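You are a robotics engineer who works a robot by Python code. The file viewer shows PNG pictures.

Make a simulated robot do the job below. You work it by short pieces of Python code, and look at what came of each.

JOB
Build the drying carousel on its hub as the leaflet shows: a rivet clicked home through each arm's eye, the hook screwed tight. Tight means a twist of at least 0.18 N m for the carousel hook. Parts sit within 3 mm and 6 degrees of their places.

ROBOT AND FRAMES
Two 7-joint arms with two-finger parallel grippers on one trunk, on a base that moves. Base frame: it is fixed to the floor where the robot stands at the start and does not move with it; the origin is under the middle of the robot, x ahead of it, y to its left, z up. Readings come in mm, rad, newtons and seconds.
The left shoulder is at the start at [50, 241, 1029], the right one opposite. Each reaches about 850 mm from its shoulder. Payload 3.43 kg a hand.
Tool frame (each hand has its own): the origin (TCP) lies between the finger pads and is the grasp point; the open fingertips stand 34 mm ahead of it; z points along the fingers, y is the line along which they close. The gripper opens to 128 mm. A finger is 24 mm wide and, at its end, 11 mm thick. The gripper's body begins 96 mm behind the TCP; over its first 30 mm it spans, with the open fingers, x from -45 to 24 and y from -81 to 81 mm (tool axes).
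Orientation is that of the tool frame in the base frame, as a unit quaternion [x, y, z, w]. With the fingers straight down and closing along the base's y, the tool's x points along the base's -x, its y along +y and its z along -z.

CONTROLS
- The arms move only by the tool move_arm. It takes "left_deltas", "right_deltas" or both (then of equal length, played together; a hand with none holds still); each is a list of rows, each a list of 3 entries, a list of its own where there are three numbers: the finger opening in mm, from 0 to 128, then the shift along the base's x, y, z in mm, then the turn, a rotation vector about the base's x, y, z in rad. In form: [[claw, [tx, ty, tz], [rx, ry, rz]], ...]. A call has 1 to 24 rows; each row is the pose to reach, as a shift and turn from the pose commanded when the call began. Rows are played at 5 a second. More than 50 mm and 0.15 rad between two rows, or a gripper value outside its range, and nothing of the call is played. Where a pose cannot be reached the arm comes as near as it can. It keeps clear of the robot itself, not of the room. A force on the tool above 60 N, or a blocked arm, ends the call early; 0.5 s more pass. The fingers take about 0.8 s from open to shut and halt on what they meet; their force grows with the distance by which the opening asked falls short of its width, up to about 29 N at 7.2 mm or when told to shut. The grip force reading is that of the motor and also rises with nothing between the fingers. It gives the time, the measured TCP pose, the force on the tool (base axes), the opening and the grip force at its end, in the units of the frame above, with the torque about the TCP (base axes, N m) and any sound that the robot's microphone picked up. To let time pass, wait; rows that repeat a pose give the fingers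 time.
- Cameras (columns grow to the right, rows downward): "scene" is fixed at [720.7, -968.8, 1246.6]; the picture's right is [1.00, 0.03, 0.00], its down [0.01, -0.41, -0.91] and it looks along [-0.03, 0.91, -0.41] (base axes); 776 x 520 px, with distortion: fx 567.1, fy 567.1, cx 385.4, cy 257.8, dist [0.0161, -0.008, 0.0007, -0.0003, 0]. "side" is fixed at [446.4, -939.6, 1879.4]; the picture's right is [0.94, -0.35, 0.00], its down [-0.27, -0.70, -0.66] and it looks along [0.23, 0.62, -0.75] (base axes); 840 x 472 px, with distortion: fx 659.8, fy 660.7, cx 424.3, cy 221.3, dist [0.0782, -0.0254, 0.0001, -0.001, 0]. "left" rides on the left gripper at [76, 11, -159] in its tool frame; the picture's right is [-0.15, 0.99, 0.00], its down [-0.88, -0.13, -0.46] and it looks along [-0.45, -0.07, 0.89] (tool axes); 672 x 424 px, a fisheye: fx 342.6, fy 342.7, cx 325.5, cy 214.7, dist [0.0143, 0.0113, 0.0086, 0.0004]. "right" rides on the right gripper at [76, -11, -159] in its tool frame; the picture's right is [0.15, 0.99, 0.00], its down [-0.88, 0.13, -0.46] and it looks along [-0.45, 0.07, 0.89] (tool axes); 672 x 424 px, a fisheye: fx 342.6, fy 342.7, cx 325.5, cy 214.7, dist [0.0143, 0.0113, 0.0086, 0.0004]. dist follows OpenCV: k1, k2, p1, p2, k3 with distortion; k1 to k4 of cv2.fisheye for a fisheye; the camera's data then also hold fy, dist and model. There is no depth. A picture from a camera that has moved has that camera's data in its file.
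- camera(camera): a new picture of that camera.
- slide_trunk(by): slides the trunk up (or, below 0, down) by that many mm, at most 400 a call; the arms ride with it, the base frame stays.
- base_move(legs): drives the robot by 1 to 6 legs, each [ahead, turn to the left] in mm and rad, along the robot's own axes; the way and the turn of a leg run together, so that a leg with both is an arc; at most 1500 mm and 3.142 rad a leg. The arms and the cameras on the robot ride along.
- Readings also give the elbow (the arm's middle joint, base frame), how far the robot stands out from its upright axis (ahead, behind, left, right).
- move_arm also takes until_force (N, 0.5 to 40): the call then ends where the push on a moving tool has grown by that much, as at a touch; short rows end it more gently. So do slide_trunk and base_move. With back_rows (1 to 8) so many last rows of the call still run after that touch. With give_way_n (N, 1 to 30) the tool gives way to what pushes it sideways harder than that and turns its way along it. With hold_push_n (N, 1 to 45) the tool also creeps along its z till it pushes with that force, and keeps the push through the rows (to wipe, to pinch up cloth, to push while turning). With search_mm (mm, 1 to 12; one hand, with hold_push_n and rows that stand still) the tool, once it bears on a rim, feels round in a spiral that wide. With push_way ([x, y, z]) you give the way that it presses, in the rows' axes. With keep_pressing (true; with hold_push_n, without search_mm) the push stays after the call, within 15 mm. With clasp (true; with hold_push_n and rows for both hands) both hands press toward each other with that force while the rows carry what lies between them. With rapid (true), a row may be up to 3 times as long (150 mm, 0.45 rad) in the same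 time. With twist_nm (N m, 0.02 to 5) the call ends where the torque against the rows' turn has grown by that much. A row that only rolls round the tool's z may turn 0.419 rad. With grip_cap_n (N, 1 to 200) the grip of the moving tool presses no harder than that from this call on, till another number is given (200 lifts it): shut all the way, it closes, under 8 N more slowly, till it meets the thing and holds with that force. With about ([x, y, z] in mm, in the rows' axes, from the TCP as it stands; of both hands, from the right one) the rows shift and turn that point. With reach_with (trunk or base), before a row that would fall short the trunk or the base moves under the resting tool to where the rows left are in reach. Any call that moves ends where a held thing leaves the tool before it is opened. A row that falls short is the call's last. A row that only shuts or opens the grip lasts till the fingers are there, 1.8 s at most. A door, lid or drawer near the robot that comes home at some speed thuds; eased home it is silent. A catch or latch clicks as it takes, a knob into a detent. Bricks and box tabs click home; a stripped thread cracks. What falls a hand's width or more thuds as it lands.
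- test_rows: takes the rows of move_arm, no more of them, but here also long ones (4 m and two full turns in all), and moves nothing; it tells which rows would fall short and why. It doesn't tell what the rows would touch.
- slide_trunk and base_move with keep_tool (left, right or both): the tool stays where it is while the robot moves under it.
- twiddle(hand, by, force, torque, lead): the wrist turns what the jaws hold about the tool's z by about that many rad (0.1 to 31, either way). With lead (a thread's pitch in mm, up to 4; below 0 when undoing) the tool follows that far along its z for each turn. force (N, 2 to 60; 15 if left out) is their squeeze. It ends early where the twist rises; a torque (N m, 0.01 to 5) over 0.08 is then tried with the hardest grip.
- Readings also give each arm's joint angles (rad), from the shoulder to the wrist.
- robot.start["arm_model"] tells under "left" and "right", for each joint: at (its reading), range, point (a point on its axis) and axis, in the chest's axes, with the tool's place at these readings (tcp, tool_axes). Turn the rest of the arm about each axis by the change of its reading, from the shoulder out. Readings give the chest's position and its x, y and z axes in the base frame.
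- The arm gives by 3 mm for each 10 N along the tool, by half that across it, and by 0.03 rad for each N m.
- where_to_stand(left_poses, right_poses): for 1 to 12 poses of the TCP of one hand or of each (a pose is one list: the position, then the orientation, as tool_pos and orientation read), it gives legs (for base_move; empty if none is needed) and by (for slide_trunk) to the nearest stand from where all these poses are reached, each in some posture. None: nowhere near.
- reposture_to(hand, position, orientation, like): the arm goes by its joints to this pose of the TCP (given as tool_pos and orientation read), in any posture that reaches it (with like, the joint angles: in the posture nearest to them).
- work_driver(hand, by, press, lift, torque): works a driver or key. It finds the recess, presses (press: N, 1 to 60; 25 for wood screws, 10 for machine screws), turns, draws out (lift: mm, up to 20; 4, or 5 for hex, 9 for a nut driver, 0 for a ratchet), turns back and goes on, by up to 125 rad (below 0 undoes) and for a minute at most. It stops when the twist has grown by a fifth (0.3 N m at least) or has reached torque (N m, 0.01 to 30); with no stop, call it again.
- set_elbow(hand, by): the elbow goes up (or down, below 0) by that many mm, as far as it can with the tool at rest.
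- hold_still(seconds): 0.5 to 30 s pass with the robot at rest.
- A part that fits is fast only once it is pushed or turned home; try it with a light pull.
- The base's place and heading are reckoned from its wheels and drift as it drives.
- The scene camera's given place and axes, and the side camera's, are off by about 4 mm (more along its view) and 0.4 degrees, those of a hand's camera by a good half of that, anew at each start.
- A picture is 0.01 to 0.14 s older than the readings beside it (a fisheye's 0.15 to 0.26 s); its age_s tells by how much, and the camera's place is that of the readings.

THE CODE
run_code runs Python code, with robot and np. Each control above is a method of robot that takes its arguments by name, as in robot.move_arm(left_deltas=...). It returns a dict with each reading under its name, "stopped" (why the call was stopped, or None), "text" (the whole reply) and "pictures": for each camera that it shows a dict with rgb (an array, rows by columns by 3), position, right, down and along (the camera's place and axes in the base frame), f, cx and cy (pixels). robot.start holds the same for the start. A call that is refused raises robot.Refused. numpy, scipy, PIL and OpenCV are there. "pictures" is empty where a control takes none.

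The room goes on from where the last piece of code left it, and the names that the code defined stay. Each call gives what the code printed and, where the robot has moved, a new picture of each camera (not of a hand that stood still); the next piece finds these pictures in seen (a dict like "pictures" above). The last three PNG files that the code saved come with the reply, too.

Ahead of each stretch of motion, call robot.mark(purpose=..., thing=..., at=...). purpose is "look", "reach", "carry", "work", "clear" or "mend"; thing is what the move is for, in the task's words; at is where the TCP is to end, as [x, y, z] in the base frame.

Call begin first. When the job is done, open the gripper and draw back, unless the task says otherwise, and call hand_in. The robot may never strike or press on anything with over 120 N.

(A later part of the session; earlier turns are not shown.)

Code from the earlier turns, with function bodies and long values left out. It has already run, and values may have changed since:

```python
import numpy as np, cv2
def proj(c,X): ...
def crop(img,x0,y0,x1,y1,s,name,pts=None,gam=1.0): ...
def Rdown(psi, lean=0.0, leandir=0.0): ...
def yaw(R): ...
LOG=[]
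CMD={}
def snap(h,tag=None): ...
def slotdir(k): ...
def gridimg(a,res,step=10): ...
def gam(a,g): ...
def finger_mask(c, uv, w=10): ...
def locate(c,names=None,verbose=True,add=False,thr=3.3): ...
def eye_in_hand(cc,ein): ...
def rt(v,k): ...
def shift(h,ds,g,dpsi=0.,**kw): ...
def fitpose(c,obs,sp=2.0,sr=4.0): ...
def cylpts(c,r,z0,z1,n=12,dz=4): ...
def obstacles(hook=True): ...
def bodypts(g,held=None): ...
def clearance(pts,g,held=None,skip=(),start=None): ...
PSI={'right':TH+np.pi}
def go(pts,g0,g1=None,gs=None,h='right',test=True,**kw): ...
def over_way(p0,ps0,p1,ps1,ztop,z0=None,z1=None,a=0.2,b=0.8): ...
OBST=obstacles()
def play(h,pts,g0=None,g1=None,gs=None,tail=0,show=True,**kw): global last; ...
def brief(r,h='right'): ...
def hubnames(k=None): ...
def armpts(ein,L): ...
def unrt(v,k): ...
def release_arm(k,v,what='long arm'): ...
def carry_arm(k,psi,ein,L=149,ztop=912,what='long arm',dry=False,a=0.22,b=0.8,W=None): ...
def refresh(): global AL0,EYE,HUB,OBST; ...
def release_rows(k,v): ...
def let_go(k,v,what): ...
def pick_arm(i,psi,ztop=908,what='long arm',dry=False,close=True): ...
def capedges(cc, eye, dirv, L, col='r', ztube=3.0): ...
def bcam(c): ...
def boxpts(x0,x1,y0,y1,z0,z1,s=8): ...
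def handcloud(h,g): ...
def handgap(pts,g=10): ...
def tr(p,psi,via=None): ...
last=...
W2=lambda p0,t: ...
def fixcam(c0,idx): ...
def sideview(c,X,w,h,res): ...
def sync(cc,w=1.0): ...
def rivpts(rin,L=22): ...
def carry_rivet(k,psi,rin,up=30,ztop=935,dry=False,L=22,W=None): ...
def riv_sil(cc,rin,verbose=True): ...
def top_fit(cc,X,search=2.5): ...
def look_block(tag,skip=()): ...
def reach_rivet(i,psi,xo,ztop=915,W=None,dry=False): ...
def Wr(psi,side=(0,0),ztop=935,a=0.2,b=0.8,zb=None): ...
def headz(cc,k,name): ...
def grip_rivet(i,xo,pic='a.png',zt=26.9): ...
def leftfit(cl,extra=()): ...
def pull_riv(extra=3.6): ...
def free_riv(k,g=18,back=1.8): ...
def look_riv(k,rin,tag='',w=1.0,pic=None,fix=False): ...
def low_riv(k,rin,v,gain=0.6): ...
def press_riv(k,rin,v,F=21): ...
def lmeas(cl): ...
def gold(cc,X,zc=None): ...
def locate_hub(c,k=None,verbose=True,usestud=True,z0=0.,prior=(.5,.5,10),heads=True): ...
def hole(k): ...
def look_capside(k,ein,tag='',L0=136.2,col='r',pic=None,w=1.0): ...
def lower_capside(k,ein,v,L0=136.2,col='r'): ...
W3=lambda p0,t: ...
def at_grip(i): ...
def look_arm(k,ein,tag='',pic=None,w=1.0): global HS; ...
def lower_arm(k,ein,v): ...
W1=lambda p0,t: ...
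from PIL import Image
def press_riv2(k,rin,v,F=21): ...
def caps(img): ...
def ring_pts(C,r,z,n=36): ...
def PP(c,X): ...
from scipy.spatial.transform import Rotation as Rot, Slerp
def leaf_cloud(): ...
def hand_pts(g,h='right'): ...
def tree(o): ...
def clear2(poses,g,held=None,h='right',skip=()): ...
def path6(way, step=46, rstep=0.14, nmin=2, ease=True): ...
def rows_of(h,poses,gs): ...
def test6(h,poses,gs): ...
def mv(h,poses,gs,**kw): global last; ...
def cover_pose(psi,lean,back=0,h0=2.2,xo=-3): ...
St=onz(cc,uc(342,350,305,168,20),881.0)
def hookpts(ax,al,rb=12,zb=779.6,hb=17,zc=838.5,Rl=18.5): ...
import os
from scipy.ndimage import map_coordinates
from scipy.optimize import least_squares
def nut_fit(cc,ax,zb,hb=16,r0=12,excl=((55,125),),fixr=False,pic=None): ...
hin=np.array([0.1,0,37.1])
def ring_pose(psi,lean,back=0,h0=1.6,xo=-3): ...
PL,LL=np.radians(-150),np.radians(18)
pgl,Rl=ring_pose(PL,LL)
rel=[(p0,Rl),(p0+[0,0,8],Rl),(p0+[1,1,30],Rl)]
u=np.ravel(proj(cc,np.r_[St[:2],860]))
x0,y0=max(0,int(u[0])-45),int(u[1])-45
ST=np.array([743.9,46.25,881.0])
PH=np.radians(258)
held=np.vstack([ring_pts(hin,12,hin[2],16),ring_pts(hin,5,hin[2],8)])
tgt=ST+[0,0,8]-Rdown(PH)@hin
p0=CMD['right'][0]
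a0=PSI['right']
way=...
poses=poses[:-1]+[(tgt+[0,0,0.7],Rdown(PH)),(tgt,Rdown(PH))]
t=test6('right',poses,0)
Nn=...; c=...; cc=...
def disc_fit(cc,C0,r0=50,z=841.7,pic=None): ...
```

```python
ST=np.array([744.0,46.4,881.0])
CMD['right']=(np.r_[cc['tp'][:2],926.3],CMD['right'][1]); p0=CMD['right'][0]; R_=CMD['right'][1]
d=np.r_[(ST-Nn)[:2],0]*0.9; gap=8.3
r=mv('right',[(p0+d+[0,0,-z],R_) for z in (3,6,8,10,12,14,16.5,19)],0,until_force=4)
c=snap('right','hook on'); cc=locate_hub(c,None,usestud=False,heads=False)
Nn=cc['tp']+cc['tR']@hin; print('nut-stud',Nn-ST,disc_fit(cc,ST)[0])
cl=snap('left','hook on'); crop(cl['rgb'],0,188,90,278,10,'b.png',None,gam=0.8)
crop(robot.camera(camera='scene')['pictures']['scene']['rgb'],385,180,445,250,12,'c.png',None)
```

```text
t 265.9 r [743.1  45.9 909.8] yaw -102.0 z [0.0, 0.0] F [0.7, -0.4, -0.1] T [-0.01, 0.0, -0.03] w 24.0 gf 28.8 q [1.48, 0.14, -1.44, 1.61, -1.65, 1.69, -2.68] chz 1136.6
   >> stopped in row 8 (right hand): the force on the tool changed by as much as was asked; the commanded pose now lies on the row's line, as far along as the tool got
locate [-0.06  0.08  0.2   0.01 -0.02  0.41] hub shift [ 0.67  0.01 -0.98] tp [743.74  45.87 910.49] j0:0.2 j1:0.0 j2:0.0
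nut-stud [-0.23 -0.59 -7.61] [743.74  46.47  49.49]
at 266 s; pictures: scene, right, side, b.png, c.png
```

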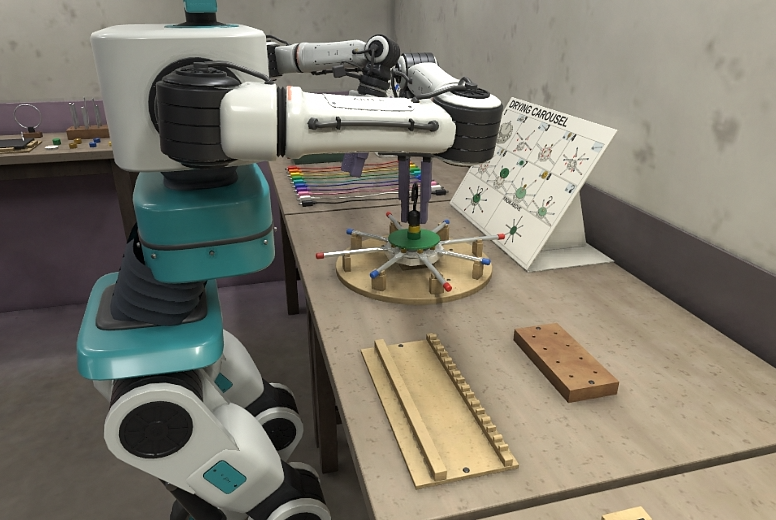

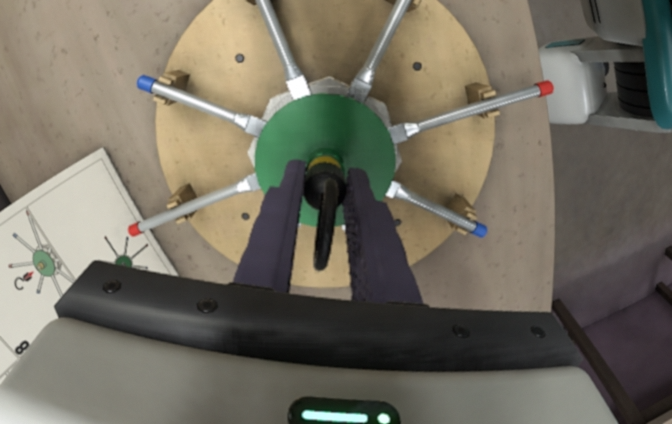

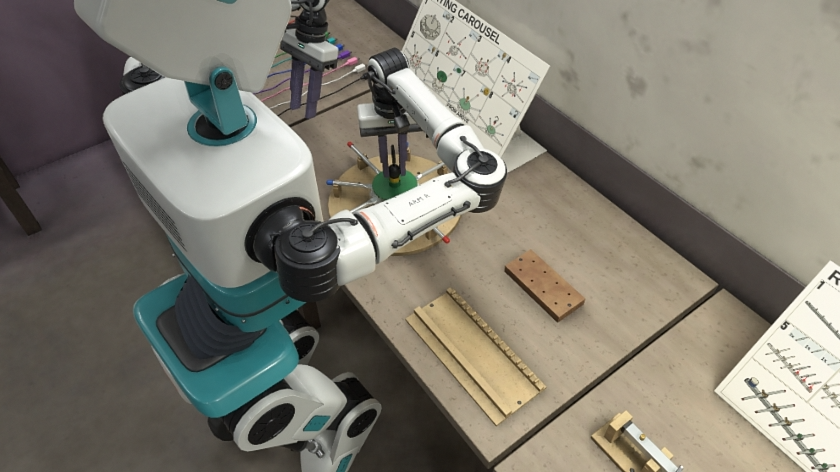

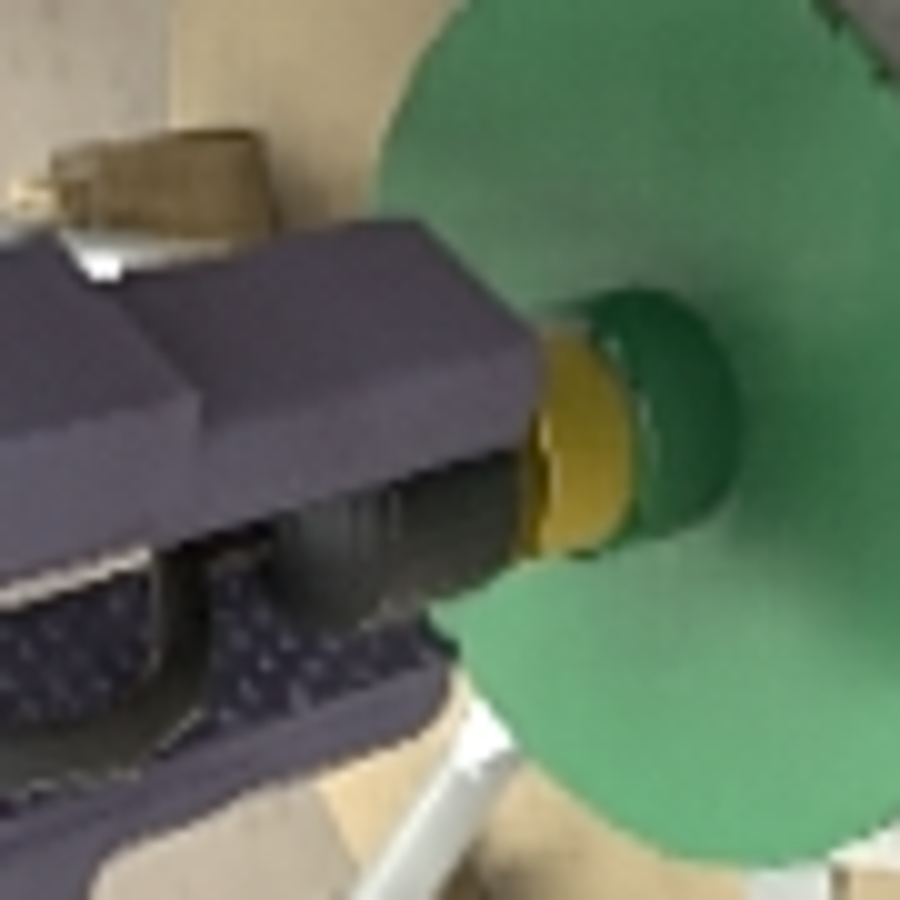

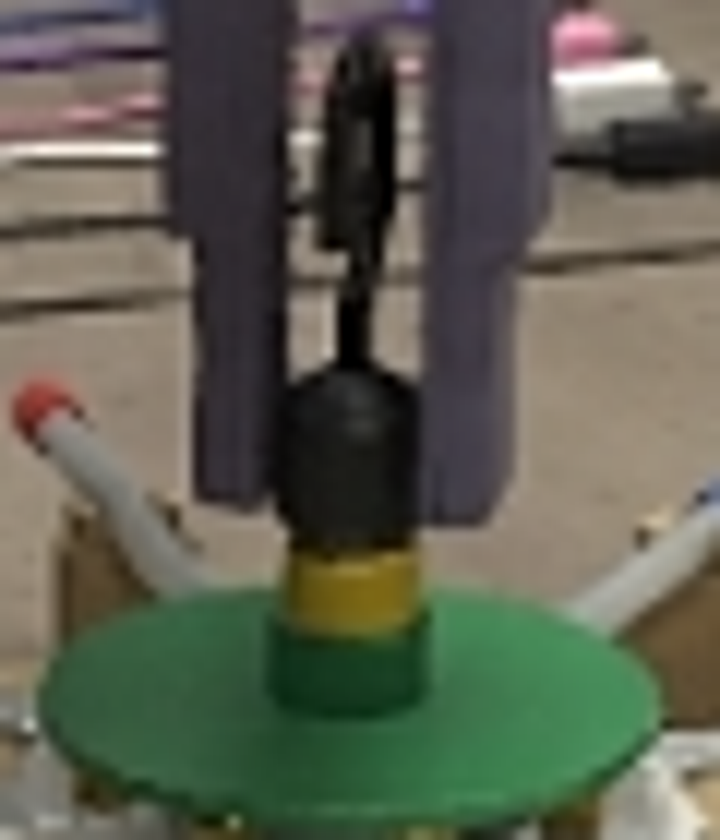

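```python
def roll_rows(angs,gs,dz=None):
    gs=gs if hasattr(gs,'__len__') else [gs]*len(angs)
    dz=dz if dz is not None else [0]*len(angs)
    return [[float(g),[0,0,float(z)],[0,0,-float(a)]] for a,g,z in zip(angs,gs,dz)]
def roll(angs,gs,dz=None,**kw):
    global last
    r=robot.move_arm(right_deltas=roll_rows(angs,gs,dz),**kw); last=r; brief(r)
    print('  first lines:',r['text'].split('\n')[0][:300])
    Rr=Rot.from_quat(r['right_orientation']).as_matrix(); a=yaw(Rr)
    exp=PSI['right']-angs[-1]
    if 'stopped' in r['text'][:200]:
        j7=r['right_joint angles'][6]; exp=np.radians(104.5)-j7
        PSI['right']=exp+((a-exp+np.pi)%(2*np.pi)-np.pi)
    else: PSI['right']=exp
    CMD['right']=(np.array(r['right_tool_pos'],float),Rdown(PSI['right']))
    return r
def hook_state(tag):
    c=snap('right',tag); cc=locate_hub(c,None,usestud=False,heads=False,verbose=False)
    print(tag,'tp',cc['tp'].round(2),'n',cc['n'],'disc',disc_fit(cc,ST)[0],'psi %.1f'%np.degrees(PSI['right']))
    cl=snap('left',tag); crop(cl['rgb'],0,188,90,278,8,'b.png',None,gam=0.8)
    crop(robot.camera(camera='scene')['pictures']['scene']['rgb'],385,180,445,250,12,'c.png',None)
    return cc
angs=list(np.cumsum([0.12,0.25]+[0.39]*12+[0.28,0.12]))
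print(angs[-1], robot.test_rows(right_deltas=roll_rows(angs,0))['text'])
robot.mark(purpose="work",thing="hook",at=[744,46.3,904])
r=roll(angs,0,hold_push_n=5,twist_nm=0.15)
cc=hook_state('stroke1')
```

```text
5.45 every row is in reach
t 269.8 r [742.6  44.9 908.9] yaw -54.3 z [-0.001, 0.003] F [-0.5, -1.5, 4.0] T [-0.02, 0.05, 0.03] w 24.0 gf 29.1 q [1.33, 0.1, -1.27, 1.61, -1.81, 1.85, 2.74] chz 1136.7
  first lines: time_s: 269.8
stroke1 tp [744.02  45.83 909.48] n 3 disc [743.98  46.5   49.53] psi -54.3
at 270 s; pictures: scene, right, side, b.png, c.png
```

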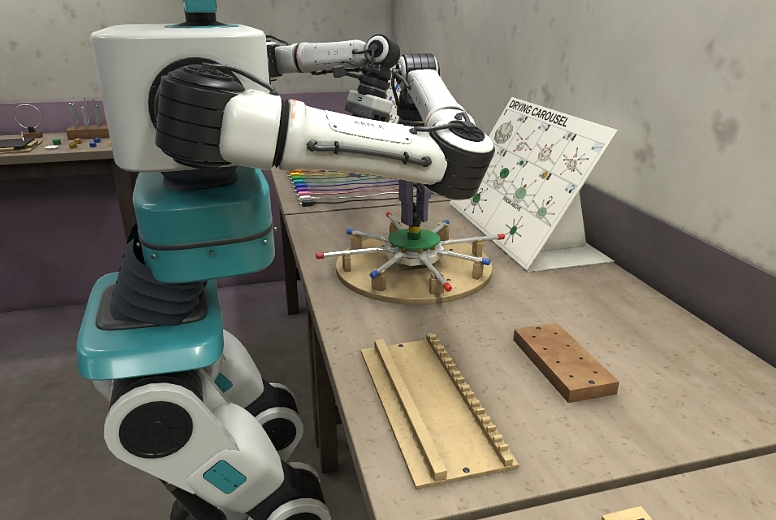

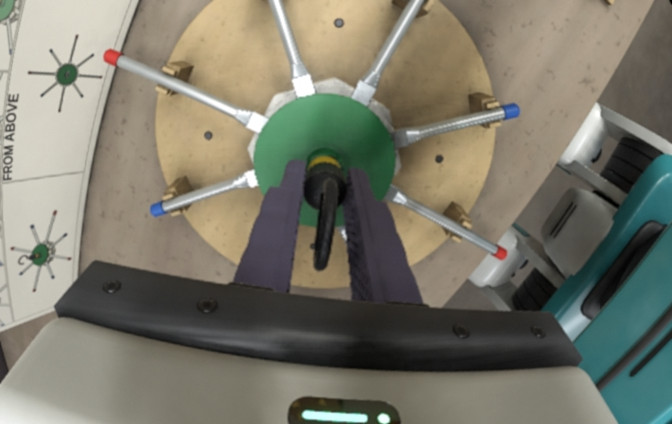

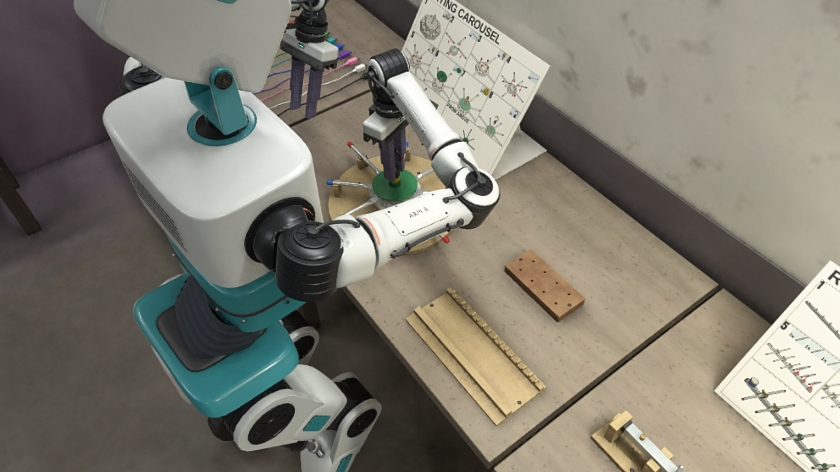

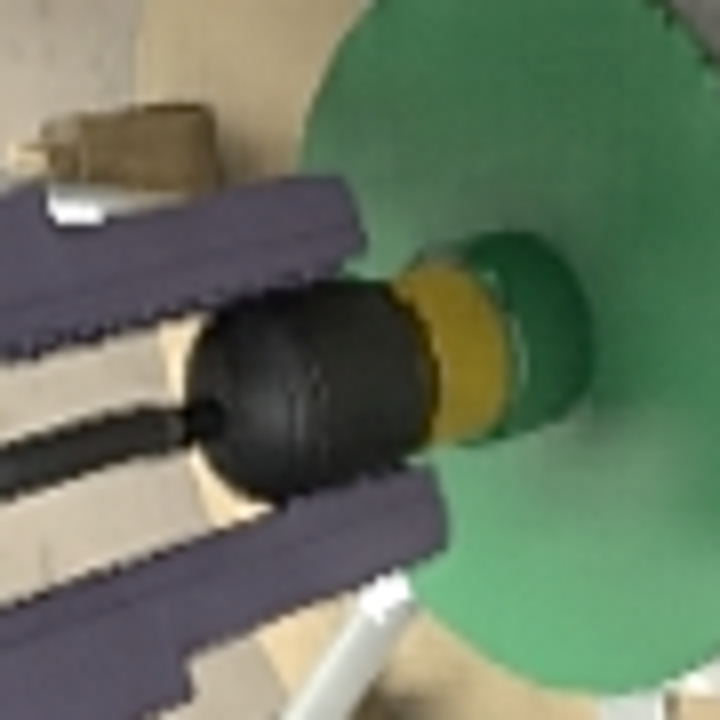

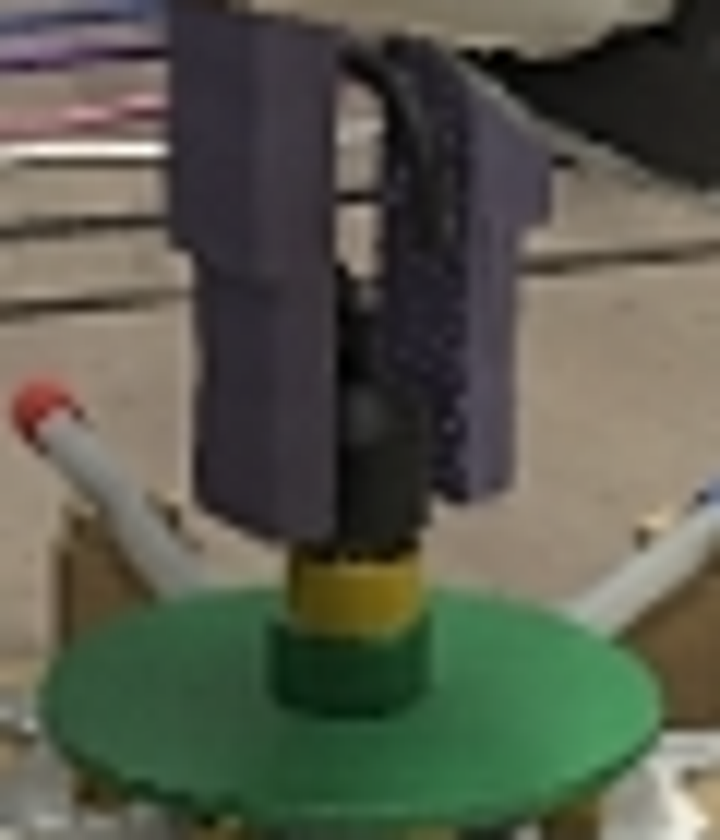

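```python
def leftview(i):
    c=LOG[i]; cc=locate(c,['j0','j1','j2','j3'],verbose=False)
    f=disc_fit(cc,ST,r0=49.5); return cc,f
ids=[i for i,l in enumerate(LOG) if l['hand']=='left' and l['tag'] in('hook hover','hook on','stroke1')]
ims=[]
for i in ids:
    ccl,f=leftview(i); print(LOG[i]['tag'],f)
    A=np.r_[f[0][:2],0]
    X=np.vstack([ring_pts(A,11,867,24),ring_pts(A,11,855,24)]+([ring_pts(A,12,872.4,24)] if LOG[i]['tag']=='stroke1' else []))
    crop(LOG[i]['rgb'],20,212,80,257,12,'t.png',PP(ccl,X),gam=0.8); ims.append(np.array(Image.open('t.png').convert('RGB')))
ims.append(np.zeros_like(ims[0]))
Image.fromarray(np.vstack([np.hstack(ims[:2]),np.hstack(ims[2:])])).save('a.png'); os.remove('t.png')
print(last['text'])
```

```text
hook hover (array([743.27,  47.67,  49.54]), 69, np.float64(0.2776075006876123))
hook on (array([743.  ,  47.78,  49.53]), 53, np.float64(0.23651750279672987))
stroke1 (array([742.89,  47.87,  49.53]), 50, np.float64(0.22220826540319696))
time_s: 269.8
left_tool_pos: [610.6, 283.6, 934.9]
left_orientation: [-0.254, 0.955, -0.039, -0.151]
left_wrist_force: [0.6, -0.3, -0.2]
left_torque: [0.01, 0.01, 0.01]
left_grip_width: 38.4
left_gripper_force: 0.1
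left_joint angles: [1.525, 1.075, -1.44, 1.843, -1.306, 1.848, -2.164]
left_elbow: [394.8, 421.2, 1129.3]
right_tool_pos: [742.6, 44.9, 908.9]
right_orientation: [0.89, -0.456, -0.001, -0.001]
right_wrist_force: [-0.5, -1.5, 4.0]
right_torque: [-0.02, 0.05, 0.03]
right_grip_width: 24.0
right_gripper_force: 29.1
right_joint angles: [1.328, 0.105, -1.267, 1.607, -1.812, 1.848, 2.737]
right_elbow: [789.1, -242.4, 1067.9]
right joints allow a turn about the tool's z of: [0.175, -5.76]
trunk travel left (down, up): [-307.0, 94.0]
robot x, y, heading: [366.7, -130.2, 0.357]
stands out: [500.0, 280.0, 569.0, 312.0]
chest position: [368.9, -127.6, 1136.7]
chest axes: [[0.9363, 0.3511, 0.0003], [-0.3511, 0.9363, 0.0001], [-0.0003, -0.0002, 1.0]]
at 270 s; pictures: a.png
```

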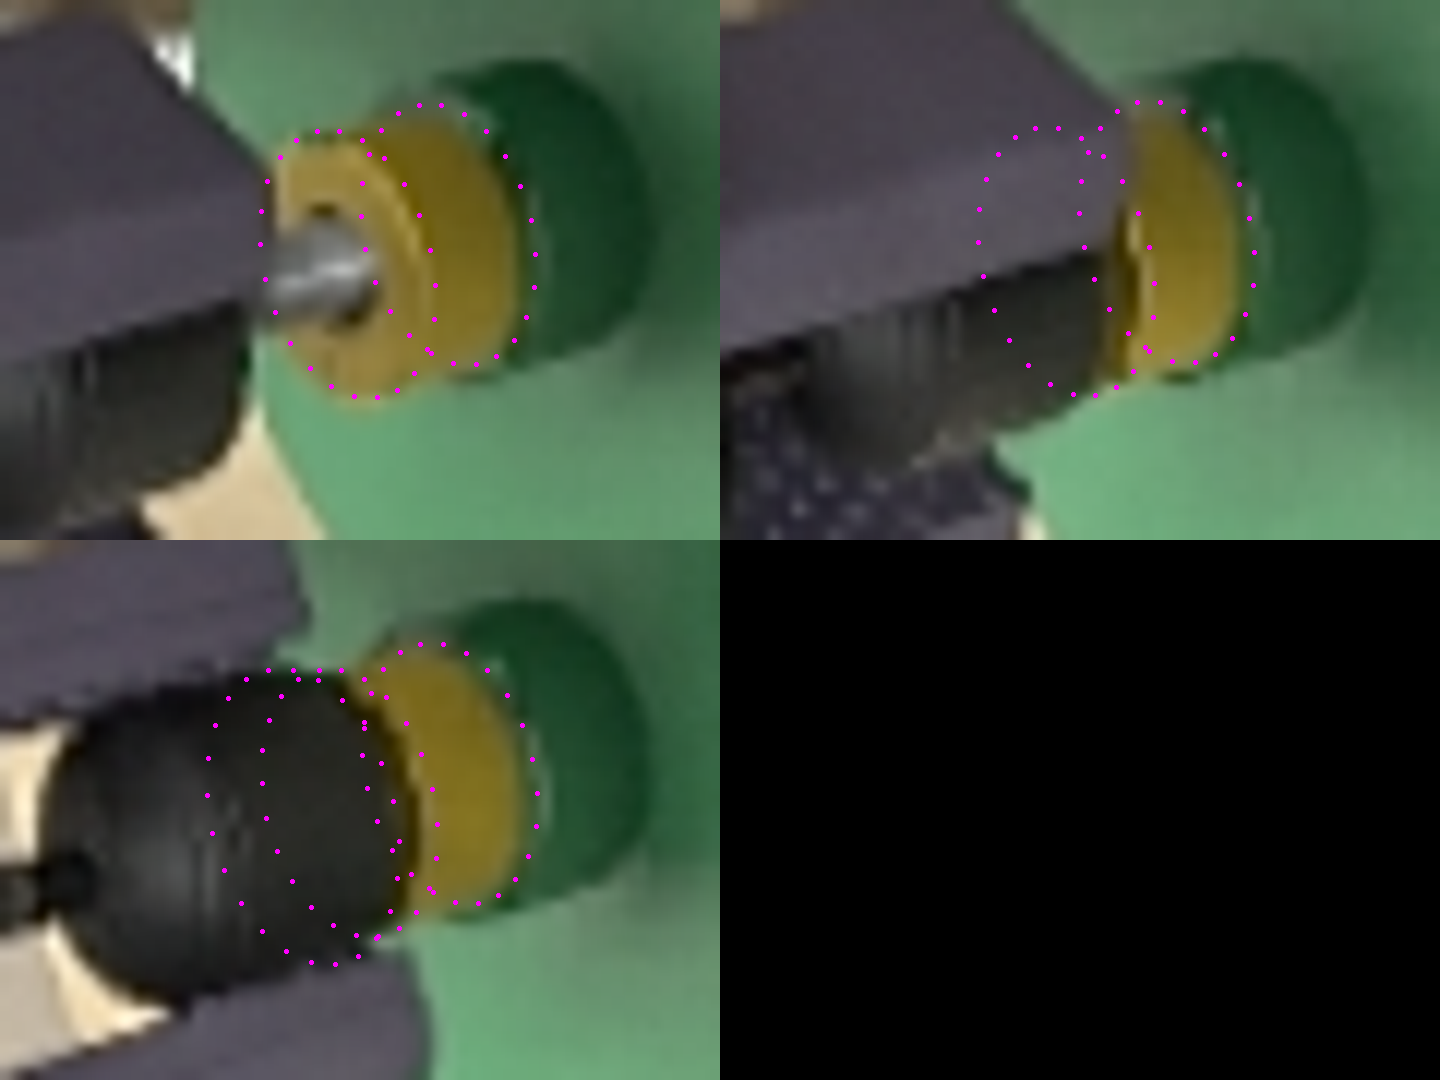

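```python
HALF=list(np.cumsum([0.33]+[0.414]*6+[np.pi-0.33-6*0.414]))
def rewind(dz=None,dxy=(0,0),ang=np.pi):
    global last
    F=last['right_wrist_force'][2]; dz=max(F,0)/2.6 if dz is None else dz
    n=int(np.ceil(ang/0.40)); angs=[0,0]+list(-np.linspace(ang/n,ang,n))+[-ang]
    gs=[0,54]+[54]*n+[0]
    rows=[[float(g),[float(dxy[0]),float(dxy[1]),float(dz)],[0,0,-float(a)]] for a,g in zip(angs,gs)]
    r=robot.move_arm(right_deltas=rows); last=r; brief(r)
    PSI['right']+=ang; CMD['right']=(np.array(r['right_tool_pos'],float),Rdown(PSI['right']))
    return r
robot.mark(purpose="work",thing="hook",at=[744,46.3,908.7])
r=rewind()
cc=hook_state('regrip1')
crop(LOG[-2]['rgb'],275,130,375,290,6,'a.png',None,gam=0.8)
```

```text
t 273.7 r [743.4  47.  908.5] yaw 126.0 z [0.003, -0.004] F [-0.1, 0.1, -0.7] T [-0.01, -0.02, 0.0] w 24.0 gf 29.0 q [1.49, 0.13, -1.46, 1.6, -1.65, 1.68, -0.38] chz 1137.6
regrip1 tp [743.41  46.64 908.8 ] n 3 disc [743.68  46.88  49.57] psi 125.7
at 274 s; pictures: scene, right, side, b.png, c.png, a.png
```

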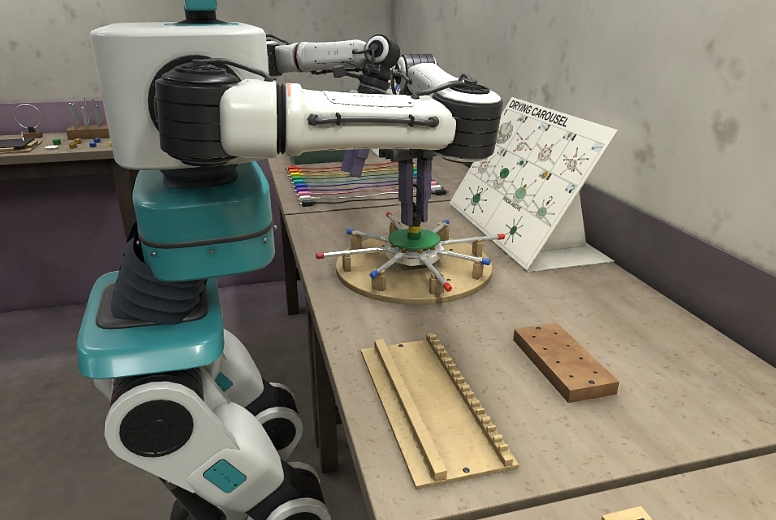

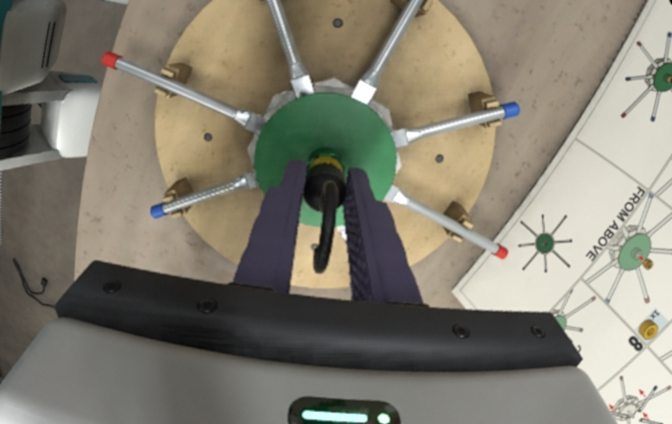

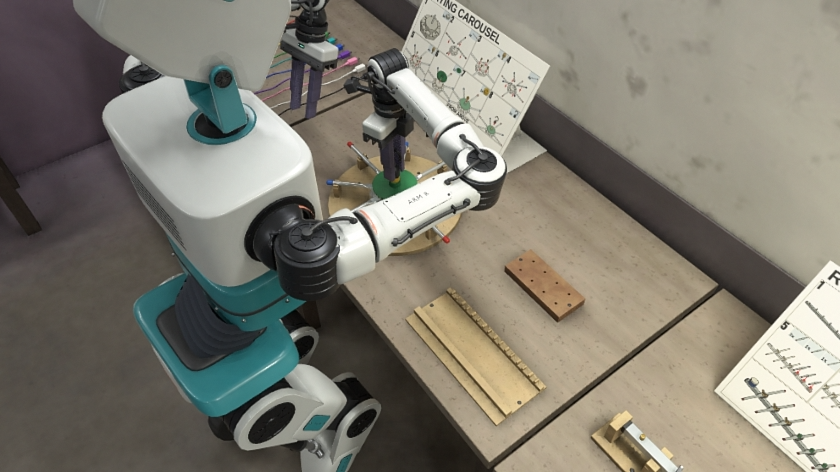

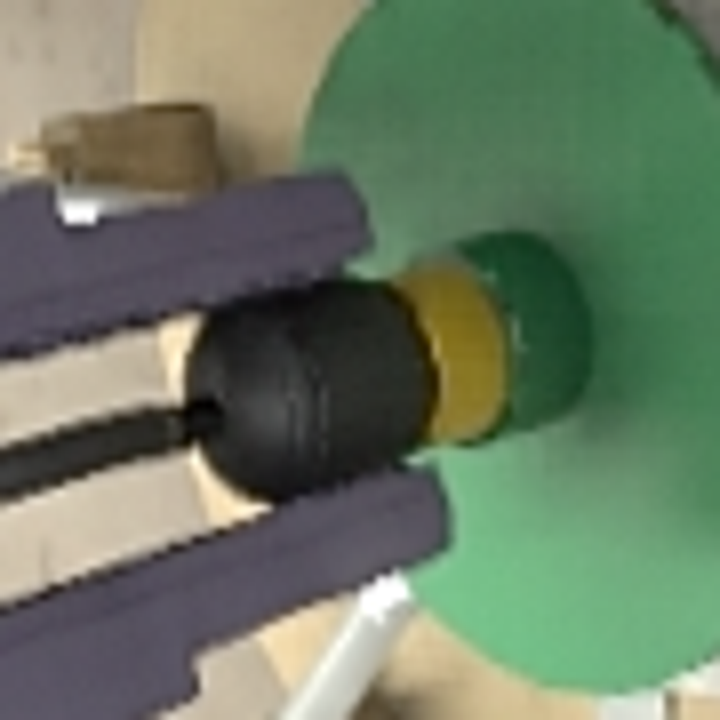

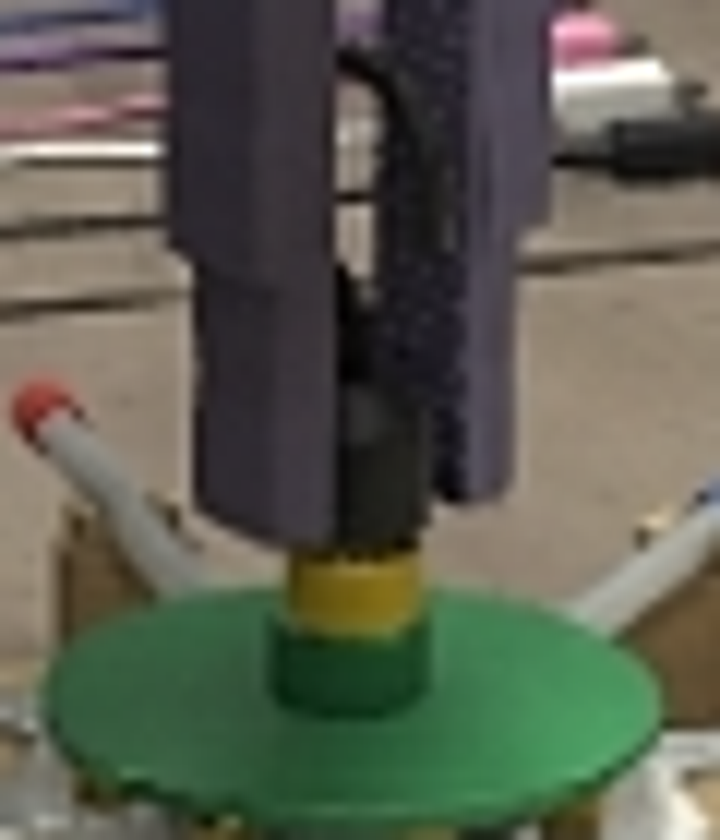

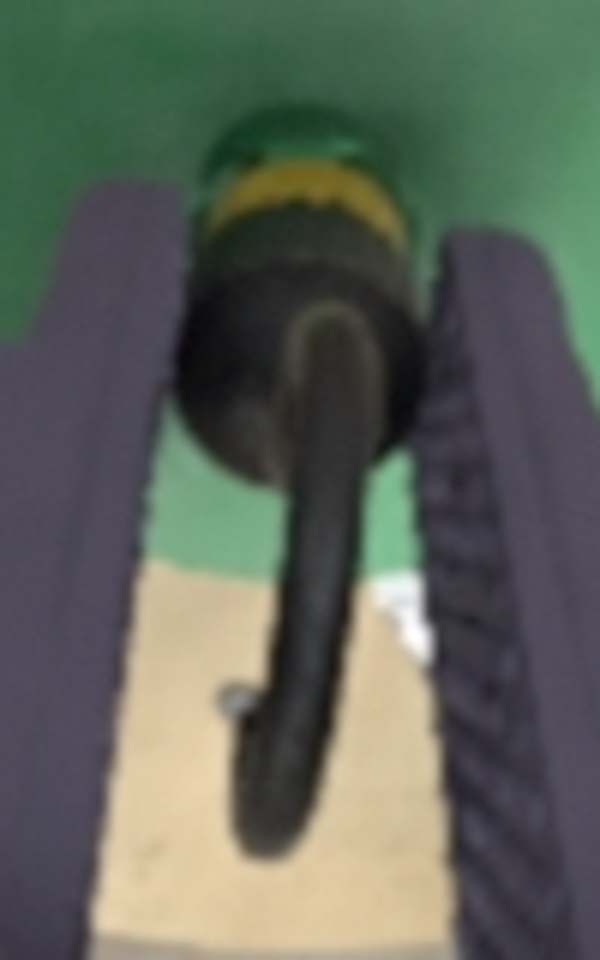

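```python
def nut_z(img):
    # position (px) of the dome's far edge and of the cover boss's foot along the stud's image direction
    g=img.astype(float).mean(2); out=[]
    for y in (241,242,243,244):
        x=np.arange(19,34,0.05); v_=map_coordinates(g,[np.full(len(x),y),x],order=1)
        lo=v_[-60:].mean(); j=v_.argmax(); hi=v_[j]; k=j+np.argmax(v_[j:]<(hi+lo)/2); out.append(x[k])
    ref=[]
    for y in (228,230,232,234):
        x=np.arange(69,80,0.05); v_=map_coordinates(g,[np.full(len(x),y),x],order=1)
        lo=v_[:30].mean(); hi=v_[-30:].mean(); ref.append(x[np.argmax(v_>(hi+lo)/2)])
    return np.round(out,2),round(np.mean(ref),2)
for l in LOG:
    if l['hand']=='left' and l['tag'] in('stroke1','regrip1'): print(l['tag'],nut_z(l['rgb']))
r=roll(HALF,0,hold_push_n=4,twist_nm=0.15)
cc=hook_state('stroke2'); print(nut_z(LOG[-1]['rgb']))
```

```text
stroke1 (array([33.95, 33.95, 24.4 , 24.75]), np.float64(74.72))
regrip1 (array([33.95, 33.95, 24.4 , 24.65]), np.float64(74.5))
t 276.1 r [744.4  45.3 907.6] yaw -54.5 z [-0.003, -0.001] F [0.0, -1.0, 2.4] T [-0.01, -0.02, 0.02] w 24.0 gf 29.0 q [1.42, 0.13, -1.38, 1.6, -1.72, 1.75, 2.75] chz 1137.6
  first lines: time_s: 276.1
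stroke2 tp [744.21  46.07 908.39] n 3 disc [743.8   46.71  49.56] psi -54.3
(array([33.95, 33.95, 19.15, 25.5 ]), np.float64(74.6))
at 276 s; pictures: scene, right, side, b.png, c.png
```

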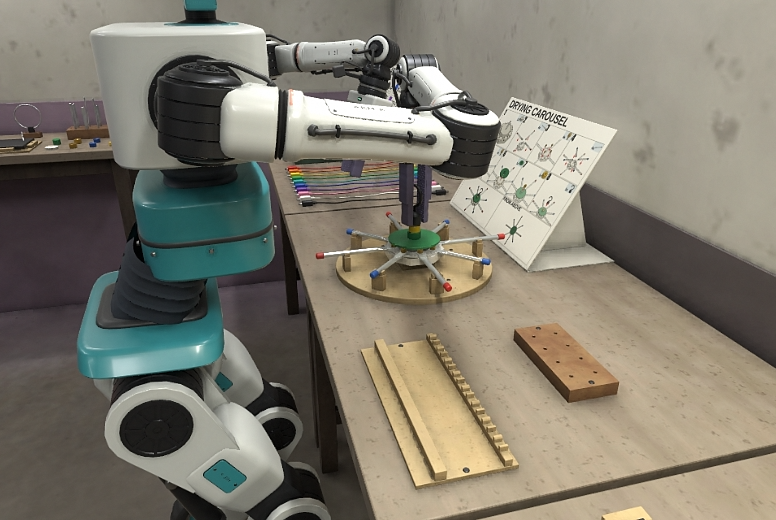

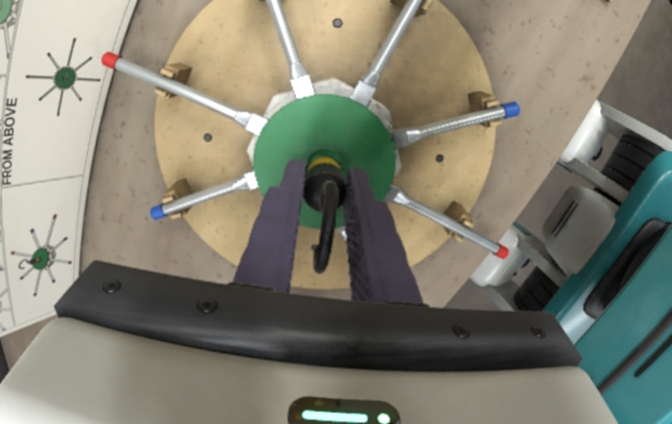

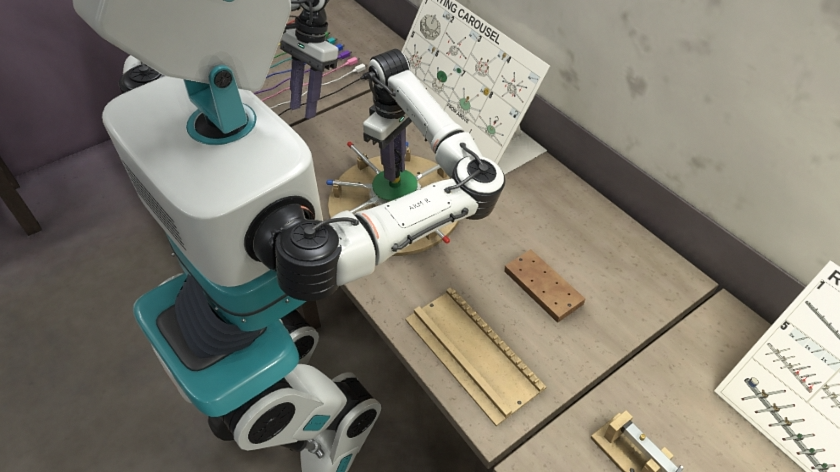

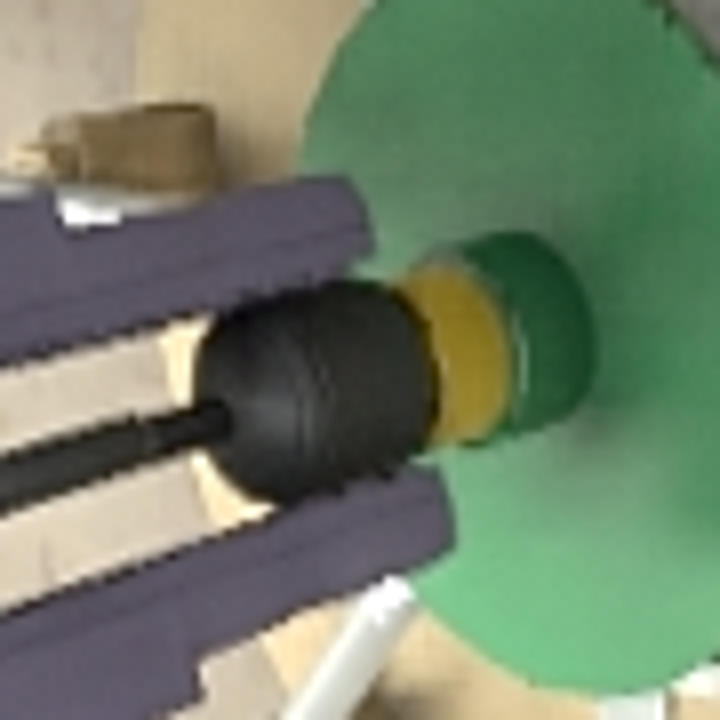

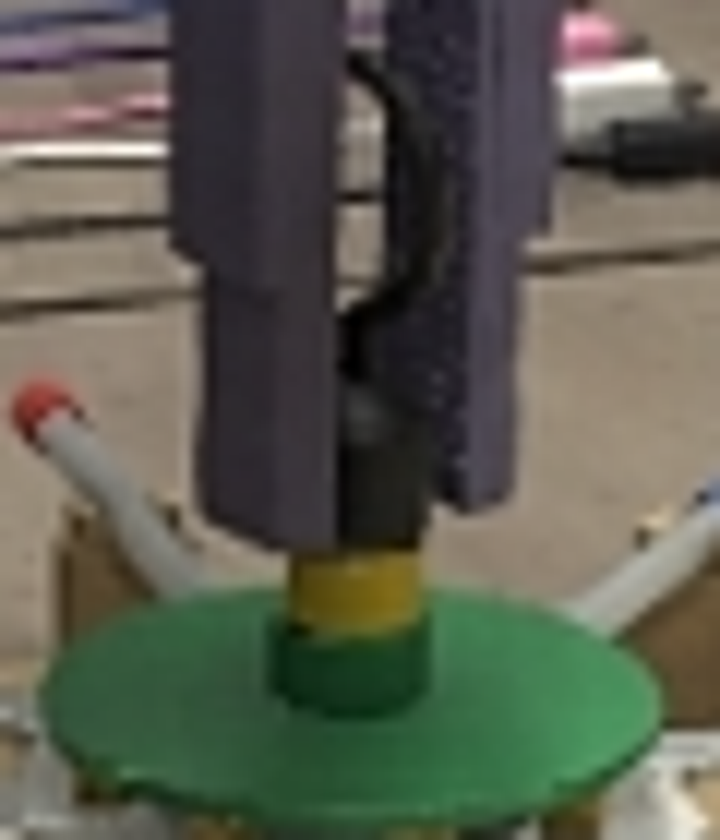

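```python
def nut_z(img):
    g=img.astype(float).mean(2); out=[]
    for y in (232.5,234,235.5,245,246.5):
        x=np.arange(21.5,34,0.05); v_=map_coordinates(g,[np.full(len(x),y),x],order=1)
        lo=v_[-60:].mean(); j=v_.argmax(); hi=v_[j]; k=j+np.argmax(v_[j:]<(hi+lo)/2); out.append(x[k])
    ref=[]
    for y in (228,230,232,234):
        x=np.arange(69,80,0.05); v_=map_coordinates(g,[np.full(len(x),y),x],order=1)
        lo=v_[:30].mean(); hi=v_[-30:].mean(); ref.append(x[np.argmax(v_>(hi+lo)/2)])
    return np.round(out,2),round(np.mean(out),2),round(np.mean(ref),2)
for l in LOG:
    if l['hand']=='left' and l['tag'] in('stroke1','regrip1','stroke2'): print(l['tag'],nut_z(l['rgb']))
for n in (3,4):
    robot.mark(purpose="work",thing="hook",at=[744,46.3,908.4-0.7*(n-2)])
    r=rewind(dz=max(last['right_wrist_force'][2],3)/2.0)
    if r['stopped'] or not 23<r['right_grip_width']<25: break
    cc=hook_state('regrip%d'%n)
    r=roll(HALF,0,hold_push_n=4,twist_nm=0.15)
    cc=hook_state('stroke%d'%n); print(nut_z(LOG[-1]['rgb']))
    if 'stopped' in r['text'][:300]: break
```

```text
stroke1 (array([22.8 , 22.65, 22.6 , 25.15, 26.15]), np.float64(23.87), np.float64(74.72))
regrip1 (array([22.65, 22.55, 22.5 , 24.95, 26.05]), np.float64(23.74), np.float64(74.5))
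stroke2 (array([23.7 , 23.6 , 23.5 , 25.75, 26.75]), np.float64(24.66), np.float64(74.6))
t 280.0 r [744.   45.5 907.4] yaw 125.9 z [0.002, -0.001] F [-0.6, 0.4, -1.1] T [0.02, 0.0, -0.03] w 24.0 gf 28.6 q [1.5, 0.14, -1.46, 1.61, -1.64, 1.67, -0.38] chz 1136.4
regrip3 tp [743.53  46.26 908.31] n 3 disc [743.73  46.75  49.61] psi 125.7
t 282.4 r [744.8  45.1 906.8] yaw -54.4 z [-0.004, 0.002] F [0.3, -1.1, 3.3] T [-0.08, 0.03, 0.07] w 24.0 gf 29.2 q [1.43, 0.13, -1.39, 1.6, -1.7, 1.74, 2.76] chz 1136.4
  first lines: time_s: 282.4
stroke3 tp [744.36  46.03 907.35] n 3 disc [744.08  46.54  49.51] psi -54.3
(array([23.8 , 23.65, 23.55, 26.05, 27.25]), np.float64(24.86), np.float64(74.67))
t 285.8 r [744.4  45.5 906.8] yaw 125.9 z [0.004, -0.0] F [-1.0, 0.4, 0.0] T [-0.01, 0.01, 0.0] w 24.0 gf 29.2 q [1.51, 0.14, -1.48, 1.61, -1.63, 1.66, -0.38] chz 1136.4
regrip4 tp [743.48  46.36 907.48] n 4 disc [743.74  46.84  49.6 ] psi 125.7
t 288.1 r [744.2  44.3 906.9] yaw -54.5 z [-0.003, -0.001] F [0.1, -0.9, 4.7] T [0.05, 0.0, 0.06] w 24.0 gf 29.4 q [1.45, 0.13, -1.41, 1.6, -1.68, 1.72, 2.76] chz 1136.4
  first lines: time_s: 288.1
stroke4 tp [744.41  45.87 906.6 ] n 3 disc [744.03  46.48  49.52] psi -54.3
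(array([24.5 , 24.35, 24.25, 26.8 , 28.05]), np.float64(25.59), np.float64(74.61))
at 288 s; pictures: scene, side, b.png, c.png
```

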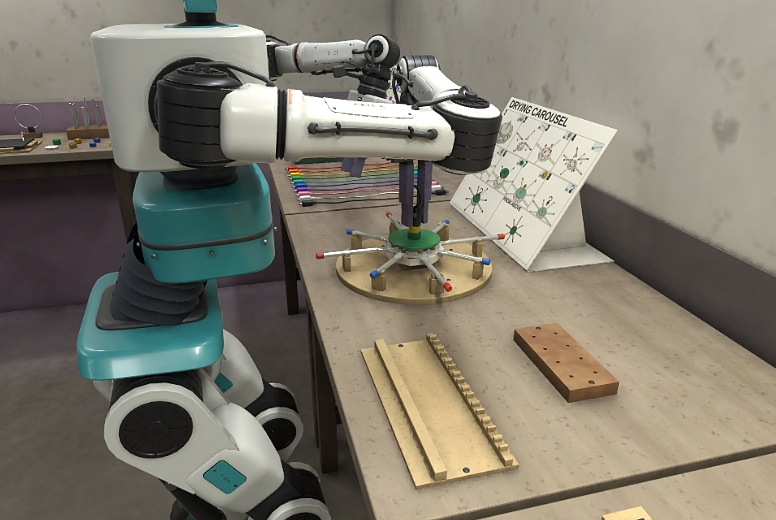

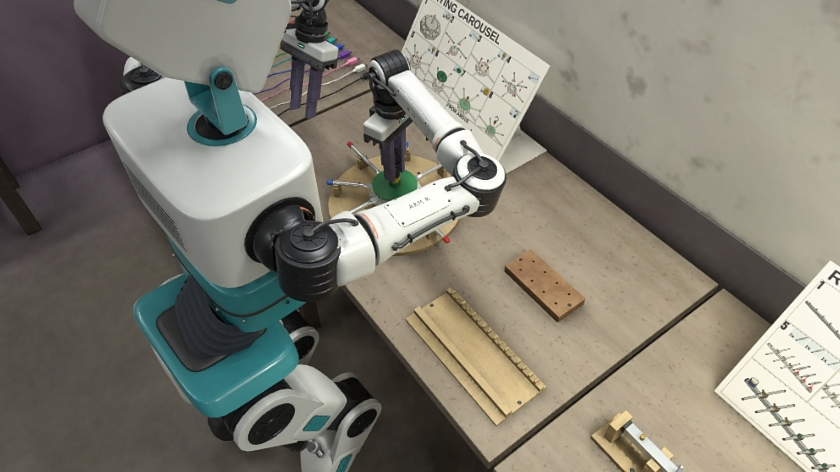

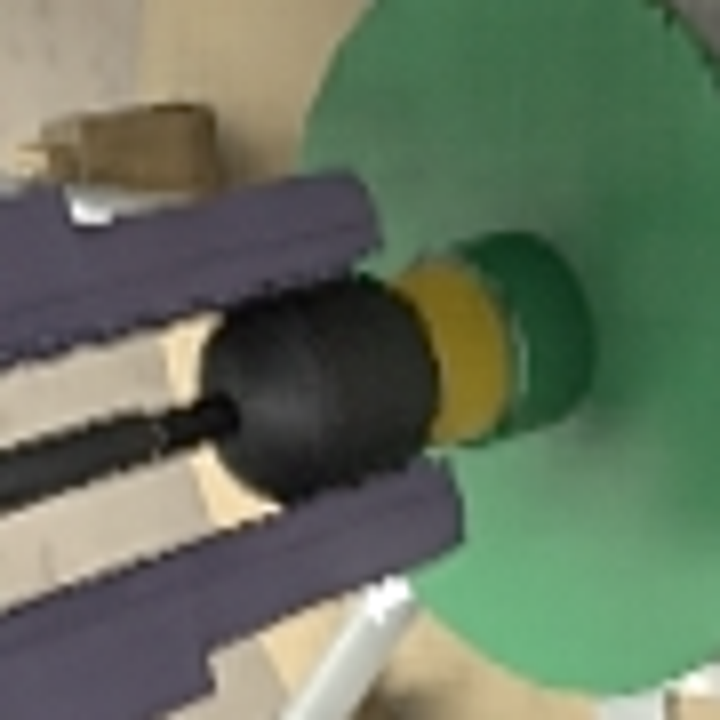

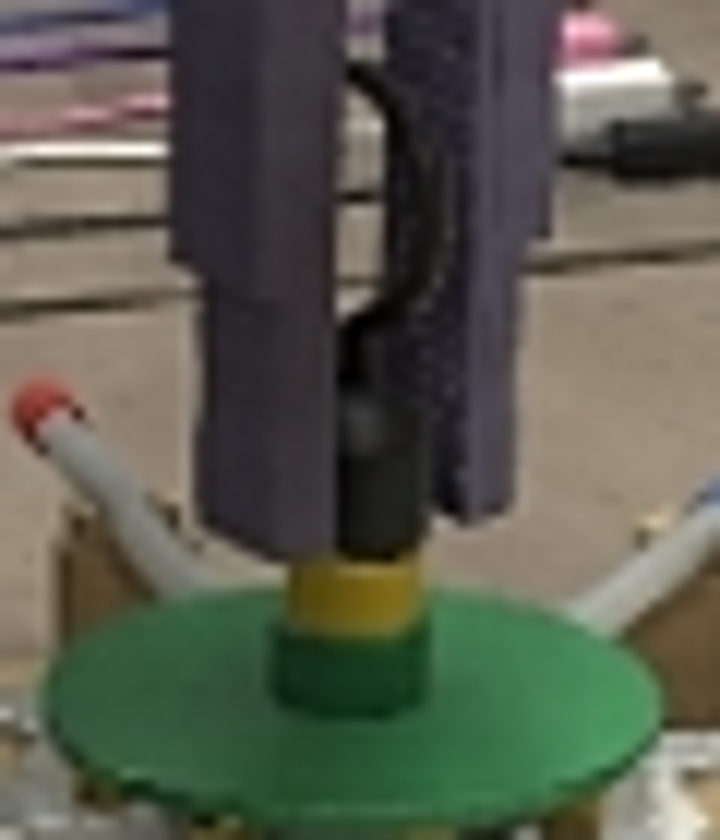

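```python
def rewind(dz=None,dxy=(0,0),ang=np.pi,**kw):
    global last
    F=last['right_wrist_force'][2]; dz=max(F,3)/2.0 if dz is None else dz
    n=int(np.ceil(ang/0.40)); angs=[0,0]+list(-np.linspace(ang/n,ang,n))+[-ang]
    gs=[0,54]+[54]*n+[0]
    rows=[[float(g),[float(dxy[0]),float(dxy[1]),float(dz)],[0,0,-float(a)]] for a,g in zip(angs,gs)]
    r=robot.move_arm(right_deltas=rows,**kw); last=r; brief(r)
    PSI['right']+=ang; CMD['right']=(np.array(r['right_tool_pos'],float),Rdown(PSI['right']))
    return r
for n in (5,6):
    robot.mark(purpose="work",thing="hook",at=[744,46.3,906.6-0.63*(n-4)])
    r=rewind(grip_cap_n=13)
    if r['stopped'] or not 23<r['right_grip_width']<26: break
    cc=hook_state('regrip%d'%n)
    r=roll(HALF,0,hold_push_n=4,twist_nm=0.13)
    cc=hook_state('stroke%d'%n); print(nut_z(LOG[-1]['rgb']))
    if 'stopped' in r['text'][:300]: break
crop(LOG[-2]['rgb'],275,130,375,290,6,'a.png',None,gam=0.8)
```

```text
t 292.7 r [744.9  45.  906.7] yaw 125.8 z [0.0, 0.0] F [0.3, 0.1, 0.3] T [0.0, 0.02, -0.03] w 24.1 gf 11.2 q [1.52, 0.14, -1.48, 1.61, -1.62, 1.65, -0.38] chz 1136.4
regrip5 tp [743.9   45.98 908.27] n 4 disc [743.88  46.7   49.63] psi 125.7
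t 295.1 r [745.   45.  906.9] yaw -54.4 z [0.002, -0.001] F [0.4, -0.1, 5.1] T [-0.02, 0.04, 0.03] w 24.6 gf 11.3 q [1.47, 0.13, -1.43, 1.61, -1.67, 1.7, 2.77] chz 1136.4
  first lines: time_s: 295.1
stroke5 tp [743.8   46.16 907.31] n 3 disc [743.99  46.52  49.51] psi -54.3
(array([24.7 , 24.55, 24.5 , 27.45, 28.5 ]), np.float64(25.94), np.float64(74.74))
t 300.0 r [745.3  44.7 907.1] yaw 126.0 z [0.004, 0.003] F [-0.1, -0.8, -0.2] T [0.0, -0.05, -0.03] w 24.6 gf 10.9 q [1.52, 0.14, -1.5, 1.61, -1.62, 1.64, -0.38] chz 1136.4
regrip6 tp [743.99  46.11 907.77] n 4 disc [743.86  46.89  49.63] psi 125.7
t 302.4 r [744.9  45.2 906.4] yaw -54.5 z [-0.001, -0.002] F [-0.4, -0.5, 3.6] T [-0.08, 0.03, 0.02] w 24.6 gf 11.4 q [1.48, 0.14, -1.44, 1.6, -1.66, 1.69, 2.76] chz 1136.4
  first lines: time_s: 302.4
stroke6 tp [744.21  46.22 906.84] n 3 disc [744.1   46.42  49.55] psi -54.3
(array([25.25, 24.95, 24.8 , 27.9 , 29.2 ]), np.float64(26.42), np.float64(74.62))
at 302 s; pictures: scene, side, b.png, c.png, a.png
```

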